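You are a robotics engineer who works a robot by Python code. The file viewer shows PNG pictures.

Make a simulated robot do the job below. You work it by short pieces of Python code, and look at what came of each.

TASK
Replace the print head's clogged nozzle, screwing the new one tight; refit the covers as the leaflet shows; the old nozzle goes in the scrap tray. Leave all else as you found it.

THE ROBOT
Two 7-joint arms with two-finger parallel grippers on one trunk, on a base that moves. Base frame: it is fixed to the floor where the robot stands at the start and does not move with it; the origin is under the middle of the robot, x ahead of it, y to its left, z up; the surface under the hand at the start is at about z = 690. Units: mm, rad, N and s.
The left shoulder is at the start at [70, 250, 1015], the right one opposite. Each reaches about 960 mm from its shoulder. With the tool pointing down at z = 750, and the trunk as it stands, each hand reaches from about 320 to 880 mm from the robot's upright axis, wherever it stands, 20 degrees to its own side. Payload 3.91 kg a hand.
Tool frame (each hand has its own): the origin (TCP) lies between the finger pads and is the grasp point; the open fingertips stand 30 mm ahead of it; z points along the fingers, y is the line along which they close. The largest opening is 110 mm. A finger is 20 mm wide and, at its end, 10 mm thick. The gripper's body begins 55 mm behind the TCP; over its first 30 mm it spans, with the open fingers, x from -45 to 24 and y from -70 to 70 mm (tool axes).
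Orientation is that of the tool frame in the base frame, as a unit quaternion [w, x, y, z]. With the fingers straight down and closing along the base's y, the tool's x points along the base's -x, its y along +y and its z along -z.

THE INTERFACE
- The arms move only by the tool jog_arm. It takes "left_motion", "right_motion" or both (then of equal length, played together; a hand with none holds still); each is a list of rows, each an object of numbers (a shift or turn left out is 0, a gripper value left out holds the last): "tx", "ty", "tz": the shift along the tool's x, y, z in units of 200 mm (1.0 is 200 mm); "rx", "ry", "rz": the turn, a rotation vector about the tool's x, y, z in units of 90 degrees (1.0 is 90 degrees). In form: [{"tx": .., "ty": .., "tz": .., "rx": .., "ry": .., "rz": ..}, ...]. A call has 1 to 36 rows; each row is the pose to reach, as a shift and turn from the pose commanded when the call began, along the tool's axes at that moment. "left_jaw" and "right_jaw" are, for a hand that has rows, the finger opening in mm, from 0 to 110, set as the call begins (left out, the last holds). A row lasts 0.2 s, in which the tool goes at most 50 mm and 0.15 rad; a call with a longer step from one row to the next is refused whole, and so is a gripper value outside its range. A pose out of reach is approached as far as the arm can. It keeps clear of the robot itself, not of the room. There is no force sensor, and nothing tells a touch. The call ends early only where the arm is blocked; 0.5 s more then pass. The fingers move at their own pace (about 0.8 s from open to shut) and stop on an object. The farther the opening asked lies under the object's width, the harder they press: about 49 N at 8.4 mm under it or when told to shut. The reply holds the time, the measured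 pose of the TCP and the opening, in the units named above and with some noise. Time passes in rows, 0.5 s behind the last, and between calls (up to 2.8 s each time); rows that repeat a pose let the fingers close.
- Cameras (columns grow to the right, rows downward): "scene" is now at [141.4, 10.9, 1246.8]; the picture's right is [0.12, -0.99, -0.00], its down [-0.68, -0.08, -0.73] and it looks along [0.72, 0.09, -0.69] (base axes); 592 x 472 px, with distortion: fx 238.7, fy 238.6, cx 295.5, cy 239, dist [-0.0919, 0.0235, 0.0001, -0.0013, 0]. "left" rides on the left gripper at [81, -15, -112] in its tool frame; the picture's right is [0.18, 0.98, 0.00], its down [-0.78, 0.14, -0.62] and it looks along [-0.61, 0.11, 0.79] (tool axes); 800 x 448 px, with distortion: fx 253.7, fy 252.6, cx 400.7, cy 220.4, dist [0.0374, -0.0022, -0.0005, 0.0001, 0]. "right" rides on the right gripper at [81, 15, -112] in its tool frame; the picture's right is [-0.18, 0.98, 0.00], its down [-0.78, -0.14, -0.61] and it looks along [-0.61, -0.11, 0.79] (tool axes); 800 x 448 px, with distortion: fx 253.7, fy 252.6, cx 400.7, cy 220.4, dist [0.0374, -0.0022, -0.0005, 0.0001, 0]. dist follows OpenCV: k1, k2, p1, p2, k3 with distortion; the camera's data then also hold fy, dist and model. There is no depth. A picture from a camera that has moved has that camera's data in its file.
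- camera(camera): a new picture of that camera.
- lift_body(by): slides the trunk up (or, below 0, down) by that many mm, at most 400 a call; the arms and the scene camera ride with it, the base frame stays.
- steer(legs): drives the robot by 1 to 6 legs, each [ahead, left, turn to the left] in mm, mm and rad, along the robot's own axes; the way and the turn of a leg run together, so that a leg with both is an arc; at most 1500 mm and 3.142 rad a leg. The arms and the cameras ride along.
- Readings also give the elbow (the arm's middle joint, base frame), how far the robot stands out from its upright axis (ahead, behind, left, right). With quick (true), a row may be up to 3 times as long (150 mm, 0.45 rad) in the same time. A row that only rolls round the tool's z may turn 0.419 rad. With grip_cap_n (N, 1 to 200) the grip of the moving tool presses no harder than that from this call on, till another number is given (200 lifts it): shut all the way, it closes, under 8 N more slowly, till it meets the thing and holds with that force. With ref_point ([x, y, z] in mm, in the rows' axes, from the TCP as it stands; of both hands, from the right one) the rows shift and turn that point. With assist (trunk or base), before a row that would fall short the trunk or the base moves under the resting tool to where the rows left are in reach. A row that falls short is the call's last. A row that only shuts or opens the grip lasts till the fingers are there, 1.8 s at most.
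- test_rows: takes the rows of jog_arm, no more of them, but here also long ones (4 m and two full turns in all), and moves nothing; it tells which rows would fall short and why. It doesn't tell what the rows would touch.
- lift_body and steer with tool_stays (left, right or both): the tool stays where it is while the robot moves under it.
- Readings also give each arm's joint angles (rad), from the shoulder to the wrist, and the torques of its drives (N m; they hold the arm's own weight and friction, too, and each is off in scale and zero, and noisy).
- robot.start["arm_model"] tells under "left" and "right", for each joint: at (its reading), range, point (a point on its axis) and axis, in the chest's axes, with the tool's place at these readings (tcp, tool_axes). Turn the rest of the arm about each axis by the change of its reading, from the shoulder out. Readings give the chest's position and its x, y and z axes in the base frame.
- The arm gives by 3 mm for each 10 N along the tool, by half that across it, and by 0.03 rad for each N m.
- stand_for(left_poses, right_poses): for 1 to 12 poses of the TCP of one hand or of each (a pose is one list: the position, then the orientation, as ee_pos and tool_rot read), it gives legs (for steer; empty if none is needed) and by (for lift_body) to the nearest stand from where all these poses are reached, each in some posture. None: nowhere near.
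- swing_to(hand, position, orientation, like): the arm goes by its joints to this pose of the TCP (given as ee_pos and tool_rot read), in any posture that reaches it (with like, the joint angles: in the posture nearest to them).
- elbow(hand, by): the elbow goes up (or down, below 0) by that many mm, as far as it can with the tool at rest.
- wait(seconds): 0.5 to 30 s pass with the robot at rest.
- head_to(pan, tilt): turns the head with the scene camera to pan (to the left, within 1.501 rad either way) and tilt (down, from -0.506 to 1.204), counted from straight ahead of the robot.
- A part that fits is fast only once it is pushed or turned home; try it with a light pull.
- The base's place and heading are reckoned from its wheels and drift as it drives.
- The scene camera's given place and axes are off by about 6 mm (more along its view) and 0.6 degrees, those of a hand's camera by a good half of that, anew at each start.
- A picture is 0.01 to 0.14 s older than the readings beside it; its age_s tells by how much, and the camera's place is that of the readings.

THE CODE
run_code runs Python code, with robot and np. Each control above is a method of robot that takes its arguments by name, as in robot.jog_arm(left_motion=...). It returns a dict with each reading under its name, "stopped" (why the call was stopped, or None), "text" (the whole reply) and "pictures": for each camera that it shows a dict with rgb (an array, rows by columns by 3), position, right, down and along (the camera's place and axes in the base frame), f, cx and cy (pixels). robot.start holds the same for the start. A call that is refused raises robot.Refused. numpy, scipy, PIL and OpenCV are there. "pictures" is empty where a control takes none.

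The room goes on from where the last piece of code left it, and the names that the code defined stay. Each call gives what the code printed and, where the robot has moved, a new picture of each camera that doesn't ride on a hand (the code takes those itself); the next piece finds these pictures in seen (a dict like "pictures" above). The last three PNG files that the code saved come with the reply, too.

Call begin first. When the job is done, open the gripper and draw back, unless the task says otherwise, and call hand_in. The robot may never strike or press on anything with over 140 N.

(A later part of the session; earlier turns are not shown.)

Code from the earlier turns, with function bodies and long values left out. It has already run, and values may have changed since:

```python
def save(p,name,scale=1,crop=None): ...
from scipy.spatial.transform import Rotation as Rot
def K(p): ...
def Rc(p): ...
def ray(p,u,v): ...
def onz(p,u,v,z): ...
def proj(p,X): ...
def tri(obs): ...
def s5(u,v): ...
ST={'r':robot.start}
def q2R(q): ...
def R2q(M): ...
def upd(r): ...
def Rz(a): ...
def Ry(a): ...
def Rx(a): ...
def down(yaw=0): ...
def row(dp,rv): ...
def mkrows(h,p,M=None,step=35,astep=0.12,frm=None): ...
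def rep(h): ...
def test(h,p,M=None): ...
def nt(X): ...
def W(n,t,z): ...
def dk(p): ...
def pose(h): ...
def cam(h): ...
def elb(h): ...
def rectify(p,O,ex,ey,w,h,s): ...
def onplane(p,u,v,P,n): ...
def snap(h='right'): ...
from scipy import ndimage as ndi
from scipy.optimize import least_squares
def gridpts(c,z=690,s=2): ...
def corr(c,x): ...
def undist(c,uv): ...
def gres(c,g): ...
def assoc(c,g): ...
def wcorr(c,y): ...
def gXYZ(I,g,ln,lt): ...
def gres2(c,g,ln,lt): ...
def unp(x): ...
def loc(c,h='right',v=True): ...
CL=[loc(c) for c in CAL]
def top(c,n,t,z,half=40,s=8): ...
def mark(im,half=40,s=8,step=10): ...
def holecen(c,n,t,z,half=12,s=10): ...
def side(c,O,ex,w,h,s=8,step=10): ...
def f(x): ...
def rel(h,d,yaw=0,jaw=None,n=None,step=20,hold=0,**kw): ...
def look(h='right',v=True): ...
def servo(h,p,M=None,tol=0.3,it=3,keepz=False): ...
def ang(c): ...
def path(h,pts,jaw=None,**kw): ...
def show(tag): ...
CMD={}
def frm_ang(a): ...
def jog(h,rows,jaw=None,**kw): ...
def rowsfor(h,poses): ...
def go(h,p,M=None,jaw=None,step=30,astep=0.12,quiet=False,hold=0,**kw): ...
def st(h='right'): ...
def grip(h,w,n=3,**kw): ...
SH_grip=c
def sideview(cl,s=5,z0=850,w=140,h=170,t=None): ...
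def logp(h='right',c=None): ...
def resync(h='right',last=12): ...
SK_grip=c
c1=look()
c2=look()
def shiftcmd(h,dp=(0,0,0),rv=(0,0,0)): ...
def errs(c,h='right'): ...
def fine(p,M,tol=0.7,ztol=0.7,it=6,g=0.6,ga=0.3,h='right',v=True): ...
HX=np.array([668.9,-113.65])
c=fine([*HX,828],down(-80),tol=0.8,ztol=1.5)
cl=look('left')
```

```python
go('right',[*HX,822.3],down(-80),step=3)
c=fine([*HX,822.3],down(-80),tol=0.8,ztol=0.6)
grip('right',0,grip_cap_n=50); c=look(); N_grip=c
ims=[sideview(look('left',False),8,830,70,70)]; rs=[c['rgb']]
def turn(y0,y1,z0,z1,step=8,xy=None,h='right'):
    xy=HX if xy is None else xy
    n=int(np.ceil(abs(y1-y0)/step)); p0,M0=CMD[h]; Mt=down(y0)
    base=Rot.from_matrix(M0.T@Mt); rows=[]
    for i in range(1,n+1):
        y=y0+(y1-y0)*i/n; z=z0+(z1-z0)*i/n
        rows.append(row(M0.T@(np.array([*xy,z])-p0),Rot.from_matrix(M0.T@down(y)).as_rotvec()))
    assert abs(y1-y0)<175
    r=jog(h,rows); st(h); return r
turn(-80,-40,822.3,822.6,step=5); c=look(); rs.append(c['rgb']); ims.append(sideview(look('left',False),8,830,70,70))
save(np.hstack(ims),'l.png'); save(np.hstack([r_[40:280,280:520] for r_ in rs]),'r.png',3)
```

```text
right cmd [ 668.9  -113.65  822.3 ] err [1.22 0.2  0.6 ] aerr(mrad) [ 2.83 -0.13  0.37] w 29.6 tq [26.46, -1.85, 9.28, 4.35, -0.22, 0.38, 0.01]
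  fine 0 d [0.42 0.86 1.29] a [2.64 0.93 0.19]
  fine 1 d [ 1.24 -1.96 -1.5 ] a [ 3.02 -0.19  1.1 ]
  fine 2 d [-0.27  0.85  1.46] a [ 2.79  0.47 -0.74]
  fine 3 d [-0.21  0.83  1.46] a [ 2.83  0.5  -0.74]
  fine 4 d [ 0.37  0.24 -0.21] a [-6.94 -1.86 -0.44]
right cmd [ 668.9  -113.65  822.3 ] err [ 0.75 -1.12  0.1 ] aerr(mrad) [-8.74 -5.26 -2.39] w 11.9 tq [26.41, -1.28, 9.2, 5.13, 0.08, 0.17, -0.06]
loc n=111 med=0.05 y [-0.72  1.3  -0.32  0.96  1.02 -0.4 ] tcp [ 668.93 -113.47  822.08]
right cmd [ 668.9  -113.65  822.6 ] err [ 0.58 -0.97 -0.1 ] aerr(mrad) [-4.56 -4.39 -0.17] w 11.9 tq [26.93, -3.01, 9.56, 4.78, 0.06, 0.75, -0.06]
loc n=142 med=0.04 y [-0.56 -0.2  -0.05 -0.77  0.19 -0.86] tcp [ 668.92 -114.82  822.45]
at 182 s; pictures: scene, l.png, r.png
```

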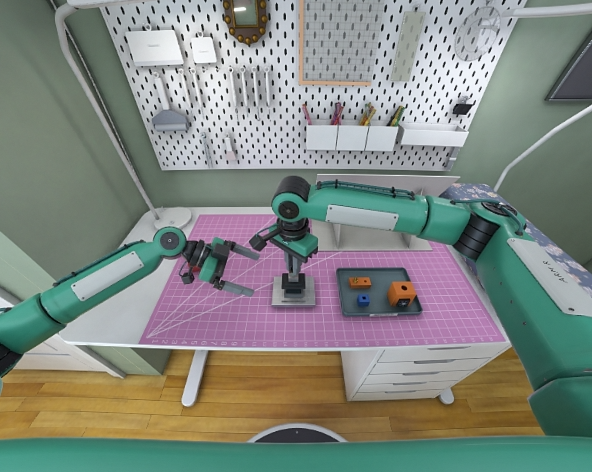

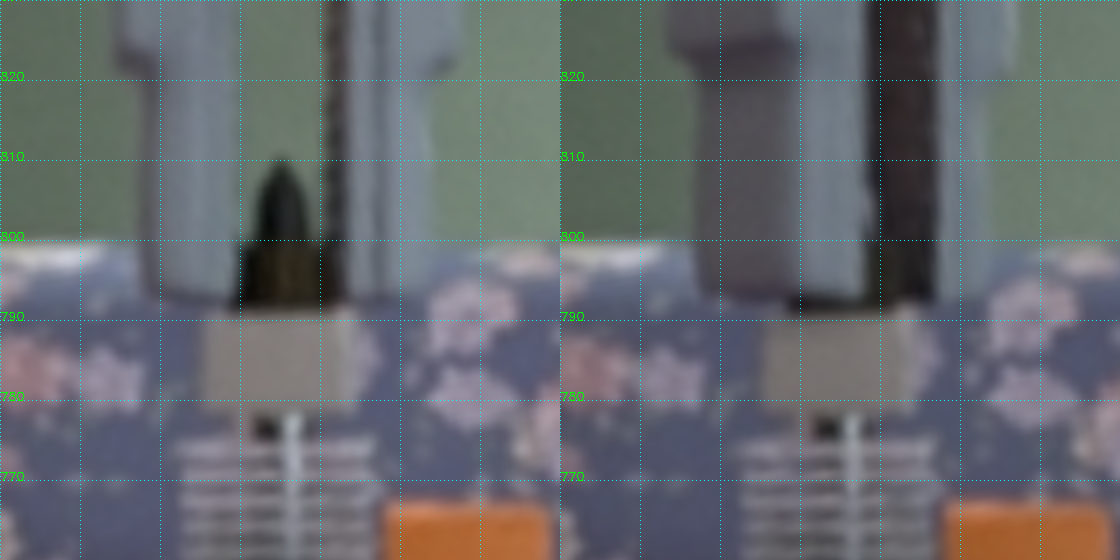

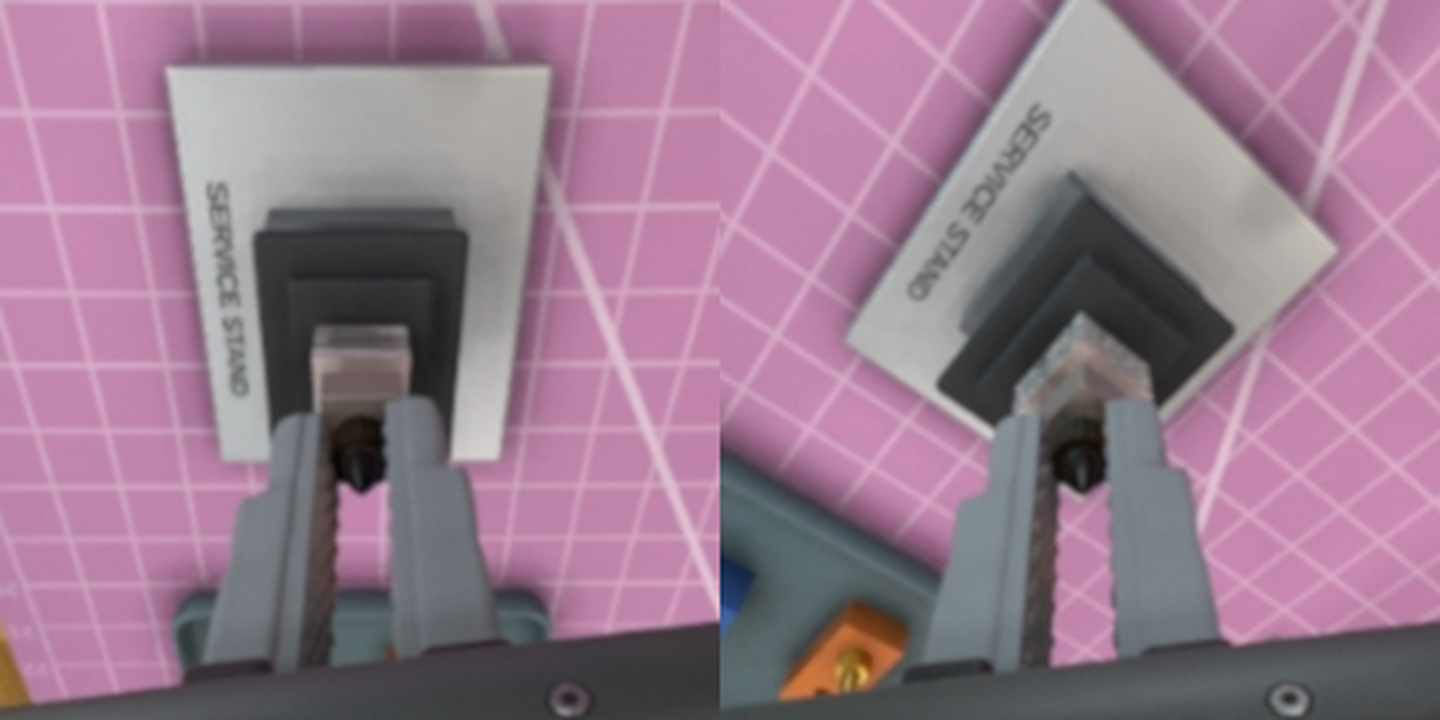

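```python
turn(-40,90,822.6,823.8); c=look(); ims=[sideview(look('left',False),10,830,60,60)]; rs=[c['rgb']]
turn(90,240,823.8,825.3); c=look(); ims.append(sideview(look('left',False),10,830,60,60)); rs.append(c['rgb'])
print(ST['r']['right_joint angles'])
save(np.hstack(ims),'l.png'); save(np.hstack([r_[40:280,280:520] for r_ in rs]),'r.png',3)
```

```text
right cmd [ 668.9  -113.65  823.8 ] err [ 0.93 -1.59 -1.  ] aerr(mrad) [-2.8   0.38  1.15] w 11.9 tq [26.88, -3.97, 10.2, 4.86, 0.16, 1.34, -0.05]
loc n=135 med=0.07 y [ 0.33  1.13  0.47  0.05 -0.77 -3.56] tcp [ 670.17 -114.1   823.27]
right cmd [ 668.9  -113.65  825.3 ] err [ 1.93 -0.2  -1.5 ] aerr(mrad) [-6.31 -0.43 -1.62] w 11.9 tq [28.94, -3.36, 11.24, 4.91, 0.26, 0.74, 0.0]
loc n=79 med=0.05 y [-0.23  0.64  0.06 -0.24  0.95 -4.81] tcp [ 670.61 -113.21  823.86]
[1.491, 0.304, -1.531, 1.719, 1.494, -1.604, -2.772]
at 190 s; pictures: scene, l.png, r.png
```

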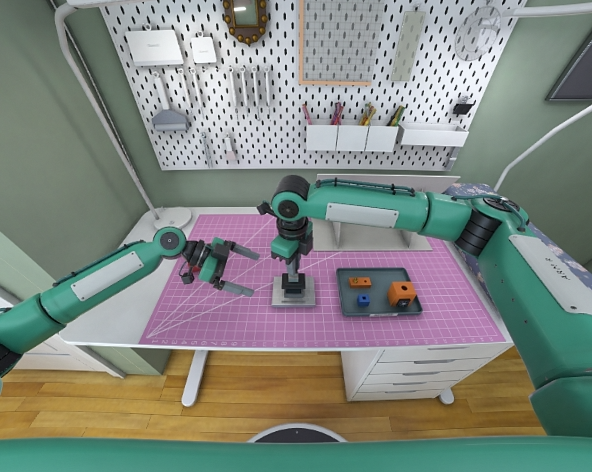

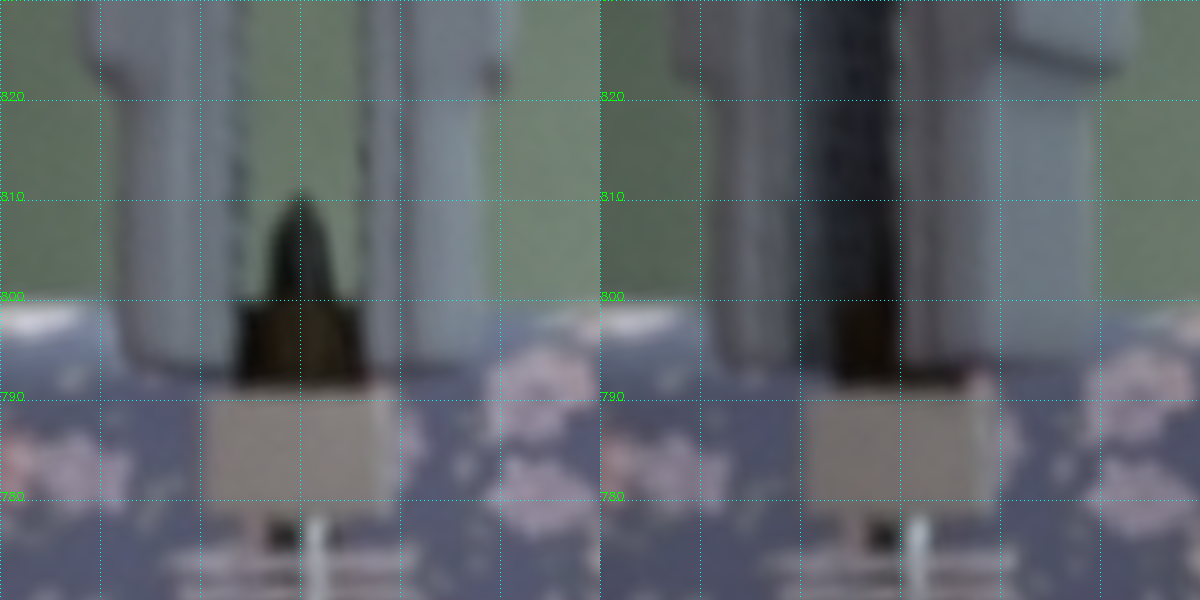

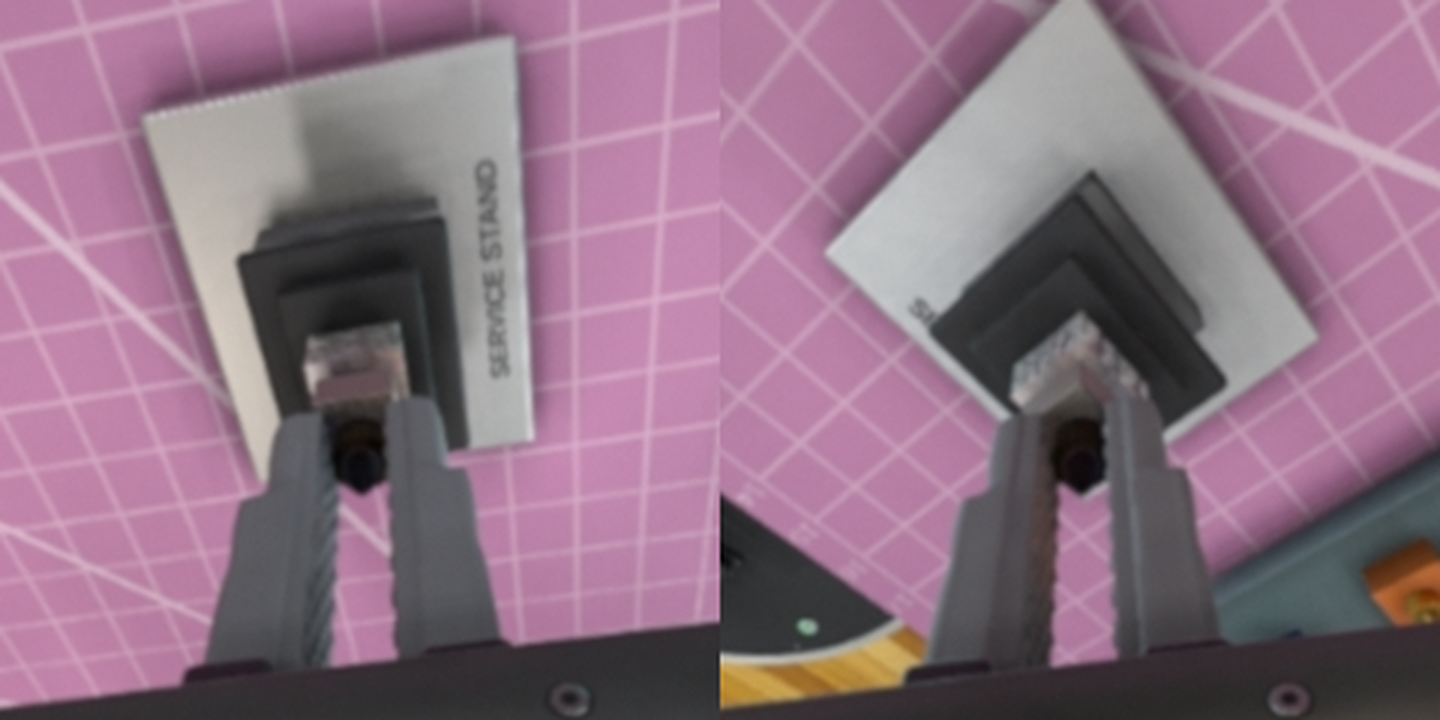

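```python
go('right',[*HX,827.5],down(240),step=1); c=look()
save(sideview(look('left',False),6,840,140,160),'l.png')
```

```text
right cmd [ 668.9  -113.65  827.5 ] err [ 1.91 -0.3  -3.6 ] aerr(mrad) [-7.07  1.42 -4.43] w 11.9 tq [31.75, -1.0, 13.61, 5.19, 0.11, 0.04, 0.02]
loc n=80 med=0.05 y [-0.19  0.56  0.05 -0.37  1.07 -2.13] tcp [ 670.62 -113.39  823.95]
at 191 s; pictures: scene, l.png
```

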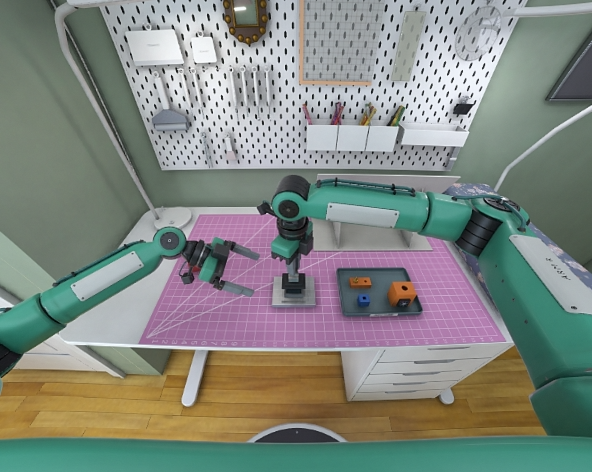

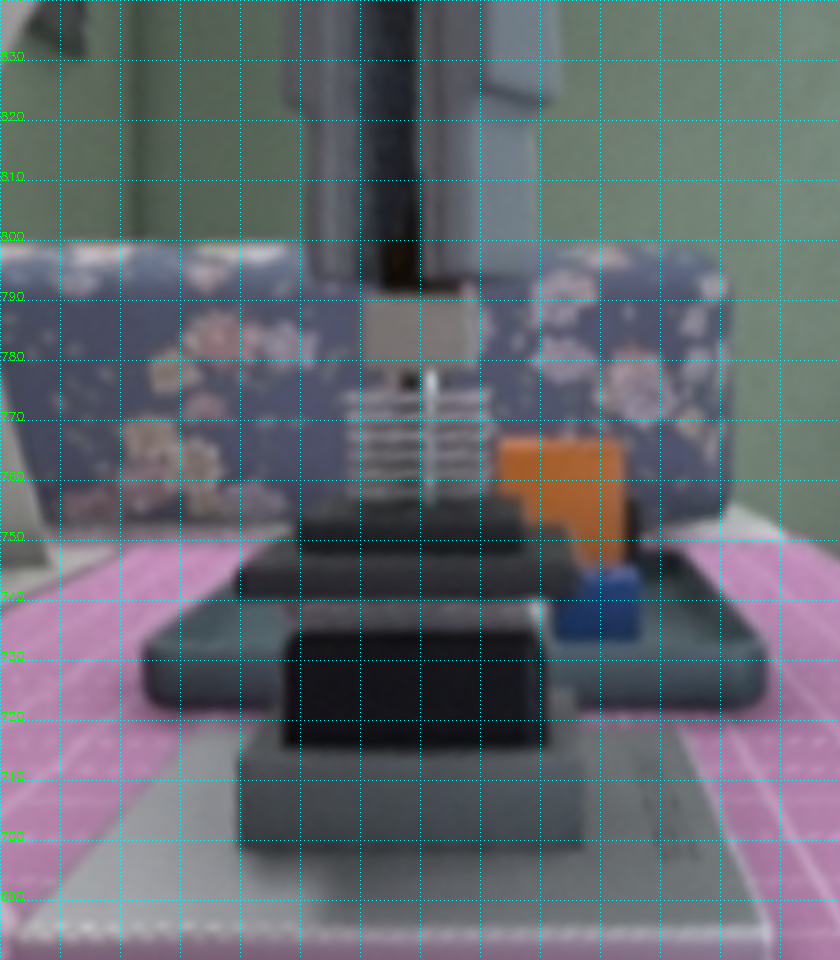

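```python
go('right',[*HX,824.3],down(240),step=2)
grip('right',30); c=look()
turn(240,80,825,826,step=16); turn(80,-80,826,824,step=16)
c=fine([*HX,823.5],down(-80),tol=0.9,ztol=0.8)
ims=[sideview(look('left',False),10,830,60,60)]
grip('right',0,grip_cap_n=50); c=look(); z0=c['tp'][2]; print(z0)
turn(-80,10,823.5,825.5); c=look()
turn(10,90,825.5,826.5); c=look(); ims.append(sideview(look('left',False),10,830,60,60))
save(np.hstack(ims),'l.png')
```

```text
right cmd [ 668.9  -113.65  824.3 ] err [ 1.91 -0.3  -0.4 ] aerr(mrad) [-7.07  1.42 -5.64] w 11.9 tq [28.5, -1.74, 10.97, 4.1, -0.26, 0.31, -0.06]
right cmd [ 668.9  -113.65  824.3 ] err [ 0.26 -1.4   1.5 ] aerr(mrad) [-7.07  1.42 -5.64] w 30.1 tq [26.25, -1.91, 9.29, 4.24, -0.14, 0.38, -0.07]
loc n=80 med=0.05 y [-0.76  0.49  0.17  0.39  1.75 -1.06] tcp [ 668.4  -114.56  825.97]
right cmd [ 668.9  -113.65  826.  ] err [-0.25 -0.22 -0.5 ] aerr(mrad) [-2.31 -3.83 -1.91] w 30.1 tq [26.93, -1.85, 9.37, 4.97, -0.05, 0.27, -0.01]
right cmd [ 668.9  -113.65  824.  ] err [-0.51 -2.33  0.4 ] aerr(mrad) [-5.52  3.09 -2.39] w 30.1 tq [25.93, -1.56, 8.98, 5.68, -0.1, 0.3, -0.08]
  fine 0 d [-0.49 -1.    0.42] a [-4.51  3.18 -3.21]
  fine 1 d [ 0.87 -0.26  2.08] a [-7.55  2.26  1.02]
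  fine 2 d [-1.14  0.57 -1.85] a [ 2.06 -5.59 -2.65]
  fine 3 d [ 0.53 -0.97  0.6 ] a [ 2.56 -6.14 -3.32]
  fine 4 d [ 0.34 -0.13  0.64] a [-0.2  -3.03 -0.96]
right cmd [ 668.9  -113.65  823.5 ] err [ 0.85 -0.01  0.2 ] aerr(mrad) [0.   0.   0.37] w 11.8 tq [26.43, -1.33, 9.45, 5.65, -0.13, 0.27, -0.04]
loc n=111 med=0.05 y [-0.07  0.71  0.4  -0.25 -0.55 -1.54] tcp [ 669.68 -112.95  824.1 ]
824.1027129014191
right cmd [ 668.9  -113.65  825.5 ] err [ 0.32 -0.8  -0.3 ] aerr(mrad) [0.18 4.   6.18] w 11.7 tq [28.51, -2.58, 10.22, 3.62, -1.02, 1.27, 0.03]
loc n=110 med=0.06 y [-0.45  1.16  0.49  0.49  0.81 -3.07] tcp [ 668.77 -113.29  825.69]
right cmd [ 668.9  -113.65  826.5 ] err [ 1.26 -1.16 -1.5 ] aerr(mrad) [-6.82  2.34 -0.44] w 11.7 tq [29.37, -4.03, 11.62, 4.91, -0.03, 1.28, -0.05]
loc n=137 med=0.06 y [-0.72  0.93 -0.49  0.39 -0.11 -0.96] tcp [ 669.44 -113.87  824.51]
at 206 s; pictures: scene, l.png
```

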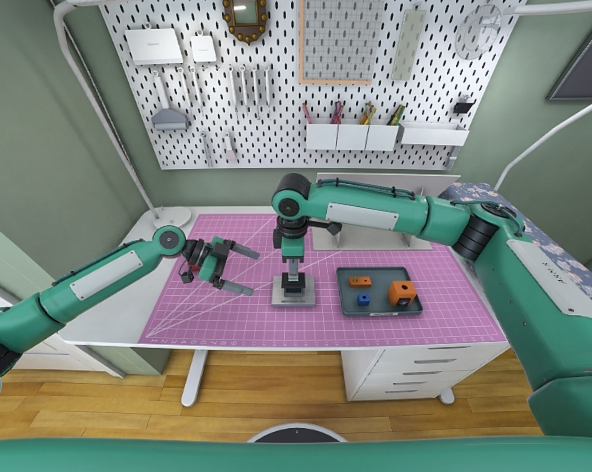

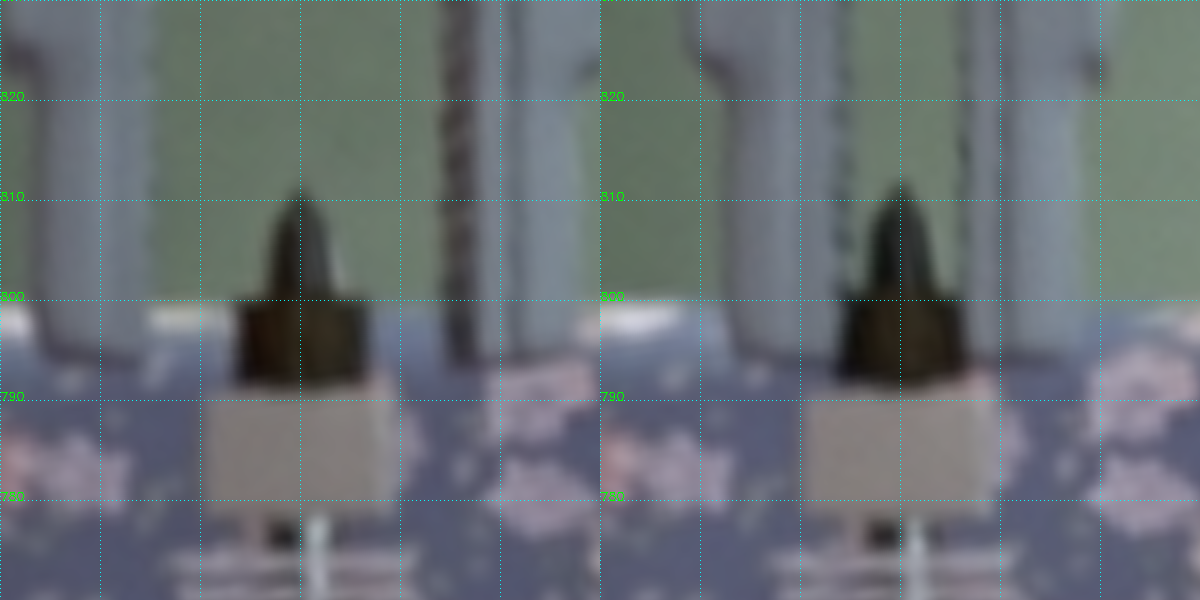

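```python
turn(90,165,826.5,827); c=look()
turn(165,240,827,827.5); c=look()
save(sideview(look('left',False),10,830,60,60),'l.png')
```

```text
right cmd [ 668.9  -113.65  827.  ] err [ 1.11 -0.18 -2.  ] aerr(mrad) [-7.88 -6.15 -1.24] w 11.6 tq [28.01, -5.21, 11.15, 6.14, 0.69, 1.42, -0.02]
loc n=114 med=0.03 y [-0.98  0.19 -1.02 -0.58 -0.2  -4.88] tcp [ 669.03 -113.65  823.98]
right cmd [ 668.9  -113.65  827.5 ] err [ 0.22 -0.04 -2.8 ] aerr(mrad) [-5.22  2.18  5.57] w 11.6 tq [29.93, -3.12, 11.58, 4.68, -0.09, 0.7, -0.04]
loc n=80 med=0.06 y [ 0.38  0.25 -0.63 -0.99 -0.02 -1.71] tcp [ 669.5  -113.44  824.07]
at 211 s; pictures: scene, l.png
```

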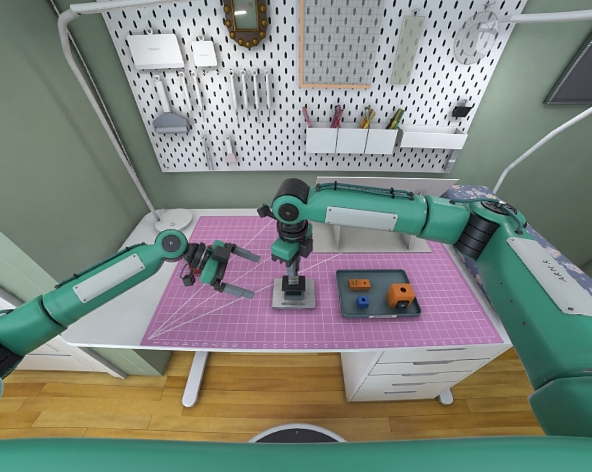

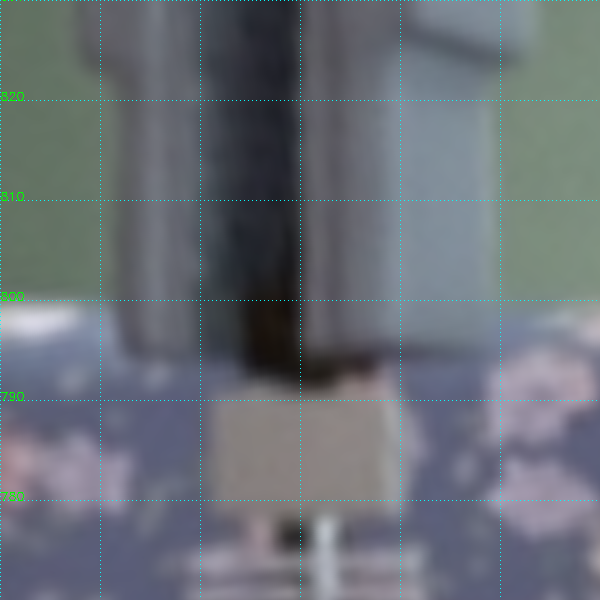

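```python
go('right',[*HX,825],down(240),step=2)
grip('right',30); c=look()
cl=look('left'); save(sideview(cl,10,830,60,60),'l.png')
save(np.hstack([mark(top(cc,*HX,702,80,5),80,5,10) for cc in (N_grip,c)]),'b.png')
print(ST['r']['chest position'])
```

```text
right cmd [ 668.9  -113.65  825.  ] err [ 0.22 -0.04 -0.3 ] aerr(mrad) [-5.22  2.18  2.77] w 11.6 tq [25.79, -3.47, 9.76, 4.32, -0.25, 1.07, -0.05]
right cmd [ 668.9  -113.65  825.  ] err [ 0.77  0.84 -1.3 ] aerr(mrad) [-0.    0.    5.57] w 29.4 tq [26.33, -1.14, 9.36, 4.61, -0.14, 0.34, -0.02]
loc n=84 med=0.05 y [-1.08 -0.23 -0.72  0.33  1.62 -0.03] tcp [ 668.58 -113.03  822.98]
loc n=80 med=0.05 y [-2.41  1.6   0.35 -1.56 -2.16  0.78] tcp [662.74  11.75 797.95]
[163.8, -85.7, 1045.7]
at 212 s; pictures: scene, l.png, b.png
```

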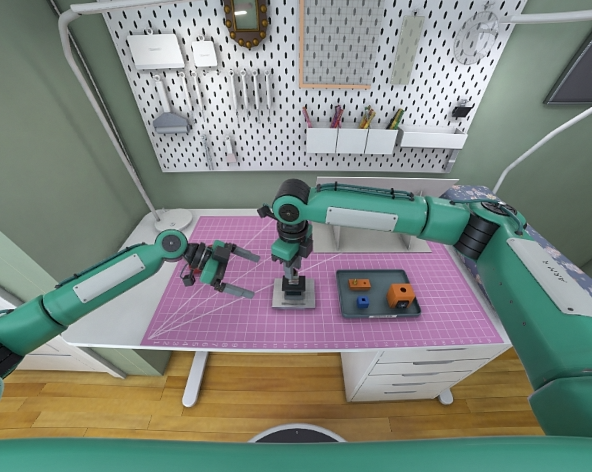

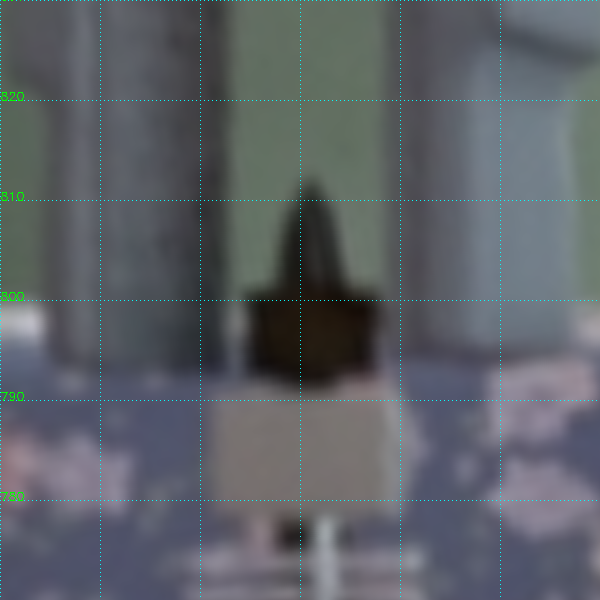

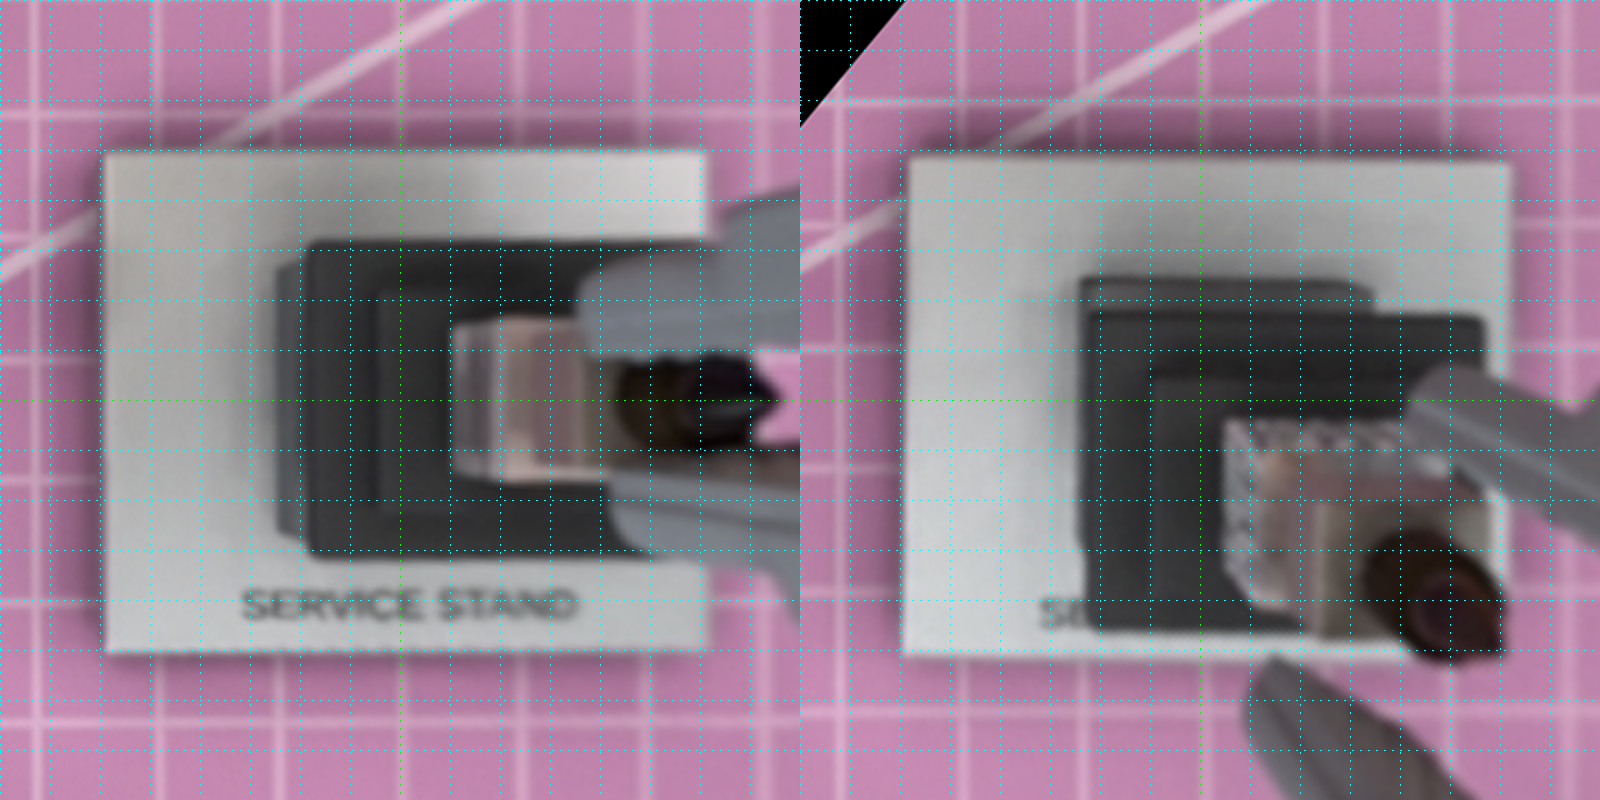

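```python
def sample(c,X):
    uv=proj(c,X.reshape(-1,3)).astype('f4')
    ok=(uv[:,0]>2)&(uv[:,0]<797)&(uv[:,1]>2)&(uv[:,1]<445)
    out=np.stack([ndi.map_coordinates(c['rgb'][...,k].astype(float),[uv[:,1],uv[:,0]],order=3,mode='nearest') for k in range(3)],-1)
    out[~ok]=np.nan
    return out.reshape(*X.shape[:-1],3)
def plate(c,g=None,ZT=704,v=True):
    g=np.array(g if g is not None else STAND,float)
    for it in range(2):
        a=np.radians(g[2]); en=np.array([np.cos(a),np.sin(a),0]); et=np.array([-np.sin(a),np.cos(a),0]); C=np.array([g[0],g[1],0])
        obs=[]
        for nv,tv,hw,hl in [(en,et,50,60),(-en,et,50,60),(et,en,60,50),(-et,en,60,50)]:
            z=ZT if (c['position']-C)@nv<hw else 692
            if z==692: continue
            for s_ in np.arange(-hl+5,hl-4,5):
                d=np.arange(-6,6.01,0.25); X=C+tv*s_+nv*(hw+d[:,None])+[0,0,z]
                col=sample(c,X)
                if np.isnan(col).any(): continue
                i0=col[:6].mean(0); i1=col[-6:].mean(0)
                if i0.min()<110 or abs(i0[0]-i0[1])>20 or i1[0]-i1[1]<25 or i1[2]-i1[1]<15: continue
                y=col[:,1]; gr=-np.gradient(ndi.gaussian_filter1d(y,2)); k=np.argmax(gr[3:-3])+3
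                off=d[k]+0.25*0.5*(gr[k-1]-gr[k+1])/(gr[k-1]-2*gr[k]+gr[k+1])
                obs.append((nv[:2],(np.cross([0,0,1],tv*s_))@nv,off))
        A_=np.array([[*o[0],o[1],1] for o in obs]); b=np.array([o[2] for o in obs])
        s=least_squares(lambda x:np.r_[A_@x-b,(x[3]-PB)*2,x[:2]*0.05],np.zeros(4),loss='cauchy',f_scale=0.2); x=s.x
        g=g+[x[0],x[1],np.degrees(x[2])]
    if v: print('plate',g,'n',len(b),'grow %.2f'%x[3],'sides',np.unique(np.round(A_[:,:2]),axis=0).tolist())
    return g
STAND=np.array([668.9,-113.65,0]); PB=0.0
for cc in (CL[3],CL[4],CL[5],CL[6],SH_grip,SK_grip,c1,c2,N_grip,c): plate(cc)
```

```text
plate [ 668.73 -114.      0.33] n 44 grow -0.16 sides [[0.0, -1.0], [-0.0, 1.0], [1.0, 0.0]]
plate [ 668.66 -113.99    0.4 ] n 15 grow 0.00 sides [[-0.0, 1.0], [1.0, 0.0]]
plate [ 668.44 -114.35    0.41] n 50 grow -0.08 sides [[-1.0, -0.0], [-0.0, 1.0], [1.0, 0.0]]
plate [ 668.58 -113.91    0.49] n 46 grow -0.28 sides [[-1.0, -0.0], [0.0, -1.0], [-0.0, 1.0], [1.0, 0.0]]
plate [ 668.9  -113.99    0.25] n 32 grow -0.25 sides [[0.0, -1.0], [-0.0, 1.0]]
plate [ 668.88 -114.06    0.26] n 42 grow -0.23 sides [[0.0, -1.0], [-0.0, 1.0], [1.0, 0.0]]
plate [ 668.84 -113.91    0.18] n 58 grow -0.28 sides [[0.0, -1.0], [-0.0, 1.0], [1.0, 0.0]]
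plate [ 668.76 -114.07    0.29] n 43 grow -0.19 sides [[0.0, -1.0], [-0.0, 1.0], [1.0, 0.0]]
plate [ 668.74 -114.      0.23] n 50 grow -0.38 sides [[-1.0, -0.0], [0.0, -1.0], [1.0, 0.0]]
plate [ 668.09 -114.44   -0.49] n 16 grow 0.00 sides [[-1.0, 0.0], [-0.0, -1.0]]
at 212 s; pictures: none, as the robot has not moved
```

```python
STAND=np.array([668.0,-114.45,-0.5]); HX=np.array([668.05,-114.2])
turn(240,80,826,826,step=16); turn(80,-80,826,824,step=16)
c=fine([*HX,824],down(-80),tol=0.8,ztol=0.8); plate(c)
ims=[sideview(look('left',False),10,830,60,60)]
grip('right',0,grip_cap_n=50); c=look(); z0=c['tp'][2]; print(z0)
turn(-80,0,824.5,826); c=look()
turn(0,90,826,826.3); c=look(); ims.append(sideview(look('left',False),10,830,60,60)); plate(c)
save(np.hstack(ims),'l.png')
```

```text
right cmd [ 668.05 -114.2   826.  ] err [ 1.7  -0.18 -0.8 ] aerr(mrad) [ 1.69  1.07 -0.56] w 29.4 tq [26.43, -2.3, 9.2, 4.96, -0.13, 0.29, -0.11]
right cmd [ 668.05 -114.2   824.  ] err [ 0.58  2.51 -0.2 ] aerr(mrad) [-4.3  -1.22  0.37] w 29.4 tq [26.42, -1.51, 8.69, 6.24, -0.22, 0.43, -0.08]
  fine 0 d [ 0.24  2.56 -0.88] a [-4.44 -0.76  1.83]
  fine 1 d [ 1.06 -2.69  0.3 ] a [ 2.52  0.47 -1.89]
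  fine 2 d [ 0.07 -0.12  0.48] a [ 1.97  0.14 -0.12]
plate [ 667.77 -114.45   -0.69] n 44 grow -0.27 sides [[-1.0, 0.0], [1.0, -0.0]]
right cmd [ 668.05 -114.2   824.  ] err [ 0.02  0.48 -0.7 ] aerr(mrad) [0.   0.   0.37] w 12.5 tq [25.77, -2.07, 8.63, 6.78, 0.28, 0.14, -0.05]
loc n=113 med=0.05 y [ 0.49  0.54 -0.16 -0.47  0.07  0.01] tcp [ 668.56 -113.18  823.14]
823.1364405095114
right cmd [ 668.05 -114.2   826.  ] err [-0.34 -0.45 -2.2 ] aerr(mrad) [-3.7   2.51  1.77] w 12.5 tq [29.65, -3.18, 11.27, 5.92, 0.08, 1.01, -0.03]
loc n=128 med=0.05 y [ 0.3  -0.17  0.68 -1.34  0.91 -4.77] tcp [ 668.01 -114.83  824.48]
right cmd [ 668.05 -114.2   826.3 ] err [ 1.03 -1.14 -2.5 ] aerr(mrad) [-3.18 -2.43  3.96] w 12.5 tq [29.01, -5.3, 11.36, 6.43, 0.64, 1.19, -0.1]
loc n=135 med=0.06 y [-0.47  0.68 -1.49  0.97  0.36 -0.86] tcp [ 668.61 -114.66  822.31]
plate [ 667.72 -114.08   -0.21] n 50 grow -0.17 sides [[-1.0, 0.0], [0.0, 1.0], [1.0, -0.0]]
at 224 s; pictures: scene, l.png
```

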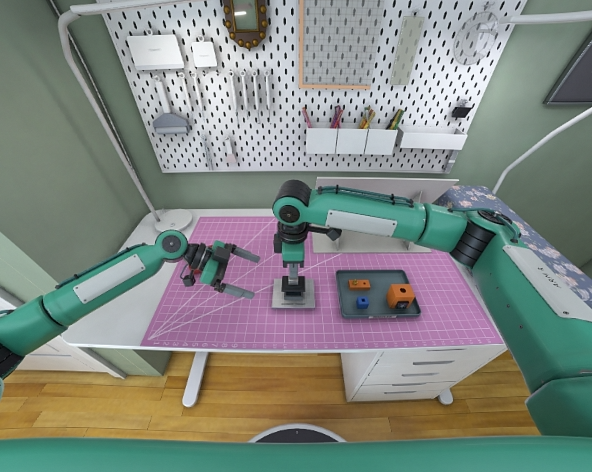

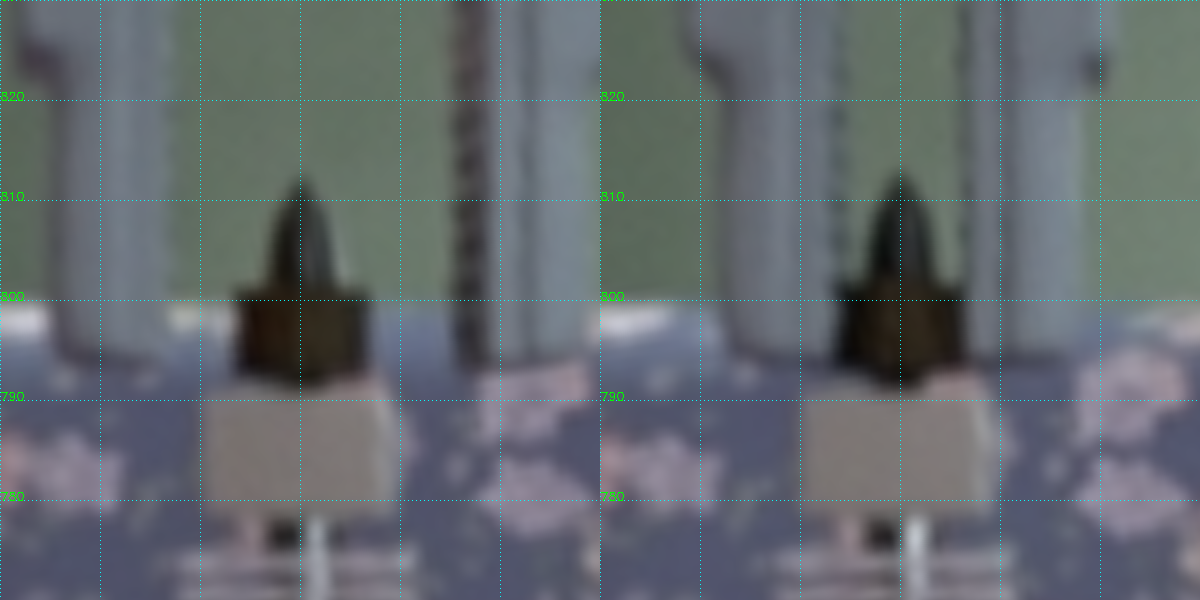

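```python
turn(90,165,825.5,825.7,xy=HX+[0.3,-0.6]); c=look()
turn(165,240,825.7,826,xy=HX+[0.3,-0.3]); c=look(); plate(c)
save(sideview(look('left',False),10,830,60,60),'l.png')
```

```text
right cmd [ 668.35 -114.8   825.7 ] err [1.74 0.12 0.1 ] aerr(mrad) [-2.98 -3.34  4.76] w 12.5 tq [26.39, -3.55, 9.45, 7.05, 1.0, 0.64, -0.03]
loc n=112 med=0.03 y [-0.39  0.04 -0.17 -1.4   1.19 -3.81] tcp [ 669.7  -114.64  825.63]
right cmd [ 668.35 -114.5   826.  ] err [-0.24  1.29 -1.6 ] aerr(mrad) [-0.33 -4.46 -0.04] w 12.5 tq [29.24, -0.58, 10.79, 5.03, 0.37, -0.5, -0.02]
loc n=66 med=0.06 y [-0.49  1.33 -1.52  0.82  1.45 -5.8 ] tcp [ 667.62 -111.88  822.88]
plate [ 667.09 -113.1     1.15] n 19 grow 0.00 sides [[-1.0, -0.0], [0.0, -1.0]]
at 229 s; pictures: scene, l.png
```

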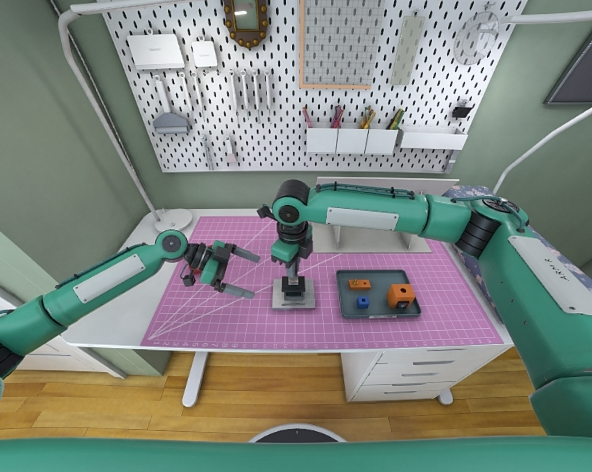

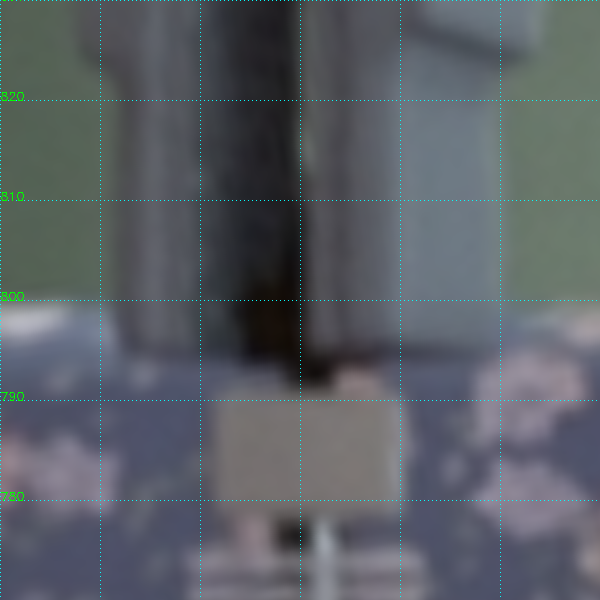

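```python
upd(robot.wait(seconds=0.5)); st(); c=look()
go('right',[*(HX+[-0.3,0.3]),827.5],down(240),step=1); c=look()
save(sideview(look('left',False),10,830,60,60),'l.png')
```

```text
right cmd [ 668.35 -114.5   826.  ] err [-0.15  1.27 -1.6 ] aerr(mrad) [ 1.52 -3.7   5.57] w 12.5 tq [29.95, -0.54, 11.06, 4.65, -0.03, -0.36, -0.09]
loc n=78 med=0.05 y [-0.21 -0.49  0.15  0.21  1.13 -0.43] tcp [ 668.   -113.73  824.55]
right cmd [ 667.75 -113.9   827.5 ] err [ 0.23  0.62 -3.1 ] aerr(mrad) [ 2.28 -5.55  5.57] w 12.5 tq [29.19, -0.45, 10.82, 5.17, 0.43, -0.51, -0.06]
loc n=78 med=0.05 y [-0.19 -0.51  0.1   0.09  1.25 -0.43] tcp [ 667.8  -113.79  824.5 ]
at 230 s; pictures: scene, l.png
```

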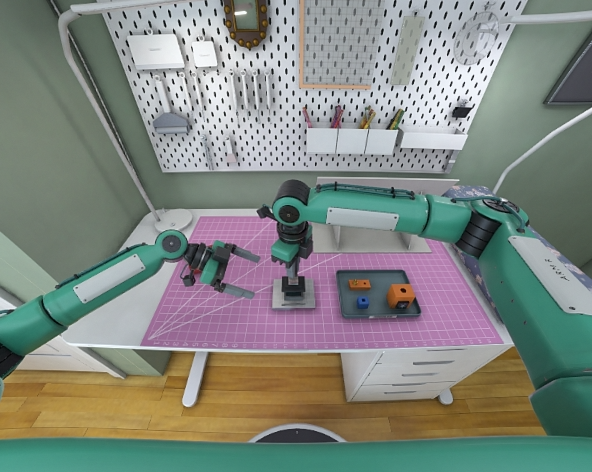

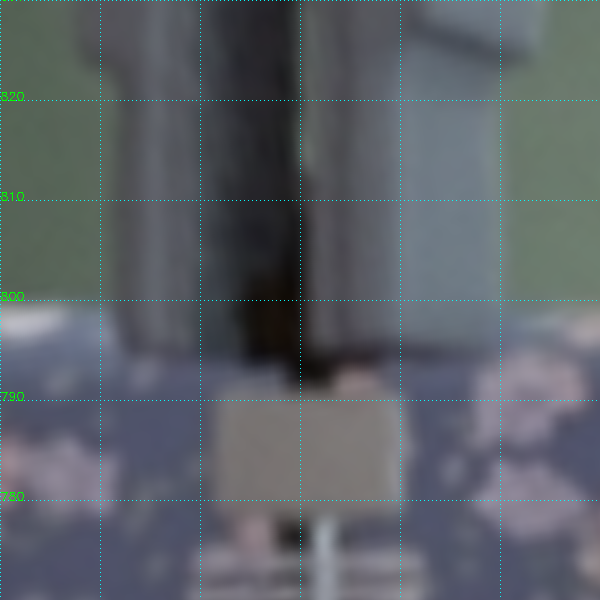

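```python
def look(h='right',v=True,w=0.5):
    if w: upd(robot.wait(seconds=w))
    return loc(snap(h),h,v)
def track(c):
    global STAND,HX
    STAND=plate(c); HX=STAND[:2]+[0.1,0.3]
go('right',[*(HX+[-0.3,0.3]),825],down(240),step=2)
grip('right',30)
turn(240,80,826,826,step=16); turn(80,0,826,825,step=16); c=look(); track(c); turn(0,-80,825,824.5,step=16)
c=fine([*HX,824.5],down(-80),tol=0.8,ztol=0.8); plate(c)
ims=[sideview(look('left',False,0),10,830,60,60)]
grip('right',0,grip_cap_n=50); c=look()
turn(-80,0,825,826.3); c=look()
turn(0,90,826.3,826.6); c=look(); ims.append(sideview(look('left',False,0),10,830,60,60)); plate(c)
save(np.hstack(ims),'l.png')
```

```text
right cmd [ 667.75 -113.9   825.  ] err [ 0.33  0.6  -0.6 ] aerr(mrad) [ 2.28 -5.55  5.57] w 12.5 tq [26.29, -0.87, 9.31, 5.07, 0.41, -0.39, -0.07]
right cmd [ 667.75 -113.9   825.  ] err [-0.83 -0.23 -0.4 ] aerr(mrad) [ 2.28 -5.55 -1.62] w 30.0 tq [26.22, -1.7, 9.42, 4.31, -0.18, 0.35, -0.01]
right cmd [ 668.05 -114.2   826.  ] err [-0.59  0.13 -1.1 ] aerr(mrad) [ 1.69  1.07 -9.04] w 30.0 tq [26.08, -1.83, 9.32, 4.68, -0.06, 0.27, -0.06]
right cmd [ 668.05 -114.2   825.  ] err [ 0.42 -0.35 -0.9 ] aerr(mrad) [-1.98  0.27  3.75] w 30.0 tq [25.87, -2.37, 8.79, 5.03, -0.19, 0.45, -0.06]
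loc n=118 med=0.04 y [ 0.37 -0.71  1.08  0.24  0.26 -1.41] tcp [ 668.7  -115.01  824.68]
plate [ 667.19 -113.37    1.07] n 40 grow -0.22 sides [[0.0, -1.0], [-0.0, 1.0], [1.0, 0.0]]
right cmd [ 667.29 -113.07  824.5 ] err [-0.3  -0.46 -1.6 ] aerr(mrad) [-4.3  -1.22  0.37] w 30.0 tq [26.3, -1.67, 8.86, 6.09, -0.21, 0.39, -0.04]
  fine 0 d [ 1.15 -0.08 -1.82] a [-4.92  1.68  3.81]
  fine 1 d [-1.14  0.48 -1.54] a [-3.24  1.47  2.9 ]
  fine 2 d [-1.66 -1.56  3.13] a [ 4.74 -0.24 -3.75]
  fine 3 d [ 0.47 -0.37 -1.41] a [ 4.24  0.56 -1.8 ]
  fine 4 d [0.11 0.38 0.26] a [ 6.95  0.64 -3.97]
plate [ 666.81 -109.65    1.04] n 46 grow -0.29 sides [[-1.0, -0.0], [0.0, -1.0], [1.0, 0.0]]
right cmd [ 667.29 -113.07  824.5 ] err [-0.28  1.51 -0.3 ] aerr(mrad) [4.3  1.22 3.13] w 12.2 tq [25.53, -1.96, 8.54, 6.7, 0.27, 0.26, -0.04]
loc n=111 med=0.05 y [ 0.21  0.06  0.78 -1.8   0.96 -0.1 ] tcp [ 667.21 -111.5   824.98]
right cmd [ 667.29 -113.07  826.3 ] err [-0.81 -0.42 -0.9 ] aerr(mrad) [-1.98  0.27  1.77] w 12.2 tq [28.26, -4.02, 11.29, 5.13, -0.43, 1.87, -0.05]
loc n=126 med=0.04 y [-0.36  0.84  0.57  0.47  2.08 -0.23] tcp [ 666.11 -112.65  825.97]
right cmd [ 667.29 -113.07  826.6 ] err [ 2.91 -0.09 -1.3 ] aerr(mrad) [-0.38 -2.8   1.15] w 12.2 tq [26.42, -4.91, 10.58, 7.13, 0.96, 0.97, -0.04]
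loc n=137 med=0.06 y [-0.02 -0.86 -0.83 -0.51  1.95  1.12] tcp [ 670.2  -113.92  824.47]
code10:8: RuntimeWarning: overflow encountered in cast
  return cv2.remap(p['rgb'],(xd*p['f']+p['cx']).astype('f4'),(yd*p['fy']+p['cy']).astype('f4'),cv2.INTER_CUBIC)
plate [ 668.65 -111.56    3.55] n 47 grow -0.17 sides [[-1.0, -0.0], [-0.0, 1.0], [1.0, 0.0]]
at 249 s; pictures: scene, l.png
```

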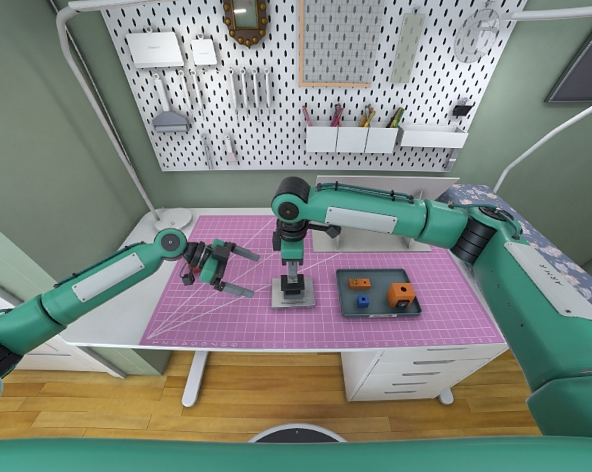

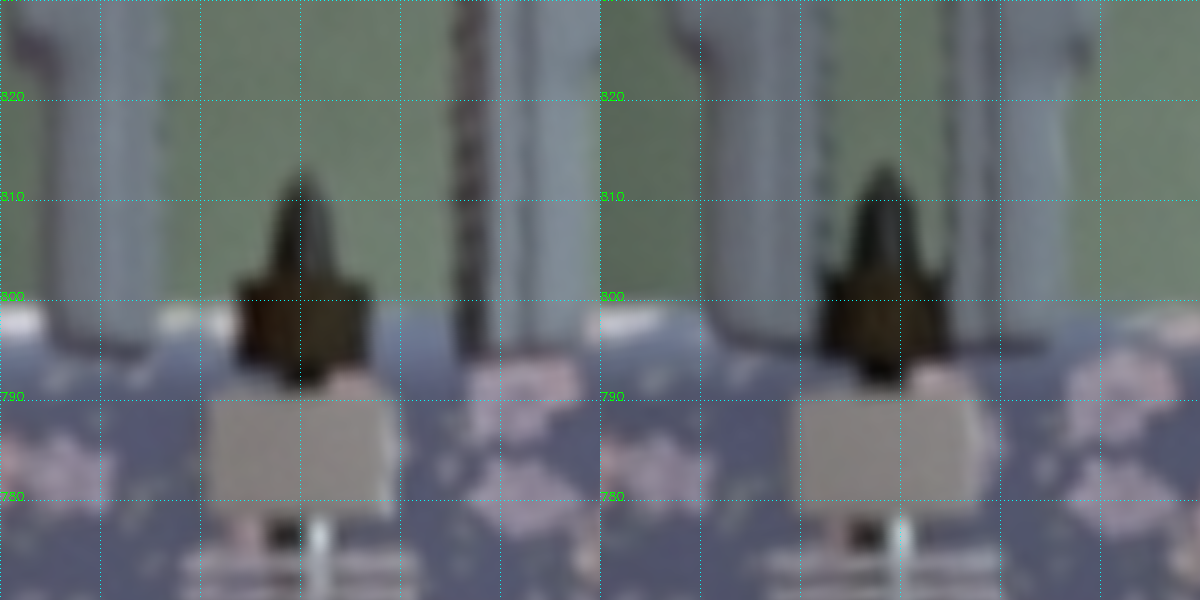

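```python
def turn(y0,y1,z0,z1,step=8,xy=None,h='right',off=(0,0)):
    xy=HX if xy is None else xy
    n=int(np.ceil(abs(y1-y0)/step)); p0,M0=CMD[h]; rows=[]
    assert abs(y1-y0)<175
    for i in range(1,n+1):
        y=y0+(y1-y0)*i/n; z=z0+(z1-z0)*i/n
        p=np.array([*xy,z])-down(y)@np.array([off[0],off[1],0])
        rows.append(row(M0.T@(p-p0),Rot.from_matrix(M0.T@down(y)).as_rotvec()))
    r=jog(h,rows); st(h); return r
track(c); off=(c['tR'].T@(np.array([*HX,c['tp'][2]])-c['tp']))[:2]; print(off)
off=np.array([off[0],0])
turn(90,165,826.6,826.8,off=off); c=look(); plate(c)
turn(165,240,826.8,827.3,off=off); c=look(); plate(c)
save(sideview(look('left',False,0),10,830,60,60),'l.png')
```

```text
plate [ 668.65 -111.56    3.55] n 47 grow -0.17 sides [[-1.0, -0.0], [-0.0, 1.0], [1.0, 0.0]]
[-2.67  1.44]
right cmd [ 671.33 -111.95  826.8 ] err [ 0.36 -0.27 -1.7 ] aerr(mrad) [-4.38 -0.89  2.76] w 12.2 tq [29.92, -3.35, 11.76, 4.22, -0.36, 1.21, -0.02]
loc n=114 med=0.03 y [-0.52 -1.74  0.06 -0.33  0.41  1.07] tcp [ 671.08 -113.93  825.06]
plate [ 668.72 -111.34    3.15] n 39 grow 0.07 sides [[-1.0, -0.0], [0.0, -1.0], [-0.0, 1.0]]
right cmd [ 670.09 -108.95  827.3 ] err [-0.29 -0.37 -1.2 ] aerr(mrad) [-3.37  2.94 -1.62] w 12.2 tq [28.7, -3.65, 12.07, 4.89, -0.19, 1.37, -0.03]
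loc n=78 med=0.05 y [ 0.32 -1.3  -0.31 -0.14  1.34 -0.62] tcp [ 670.12 -110.61  825.79]
plate [ 668.38 -111.23    2.8 ] n 19 grow 0.00 sides [[-1.0, -0.0], [0.0, -1.0]]
at 255 s; pictures: scene, l.png
```

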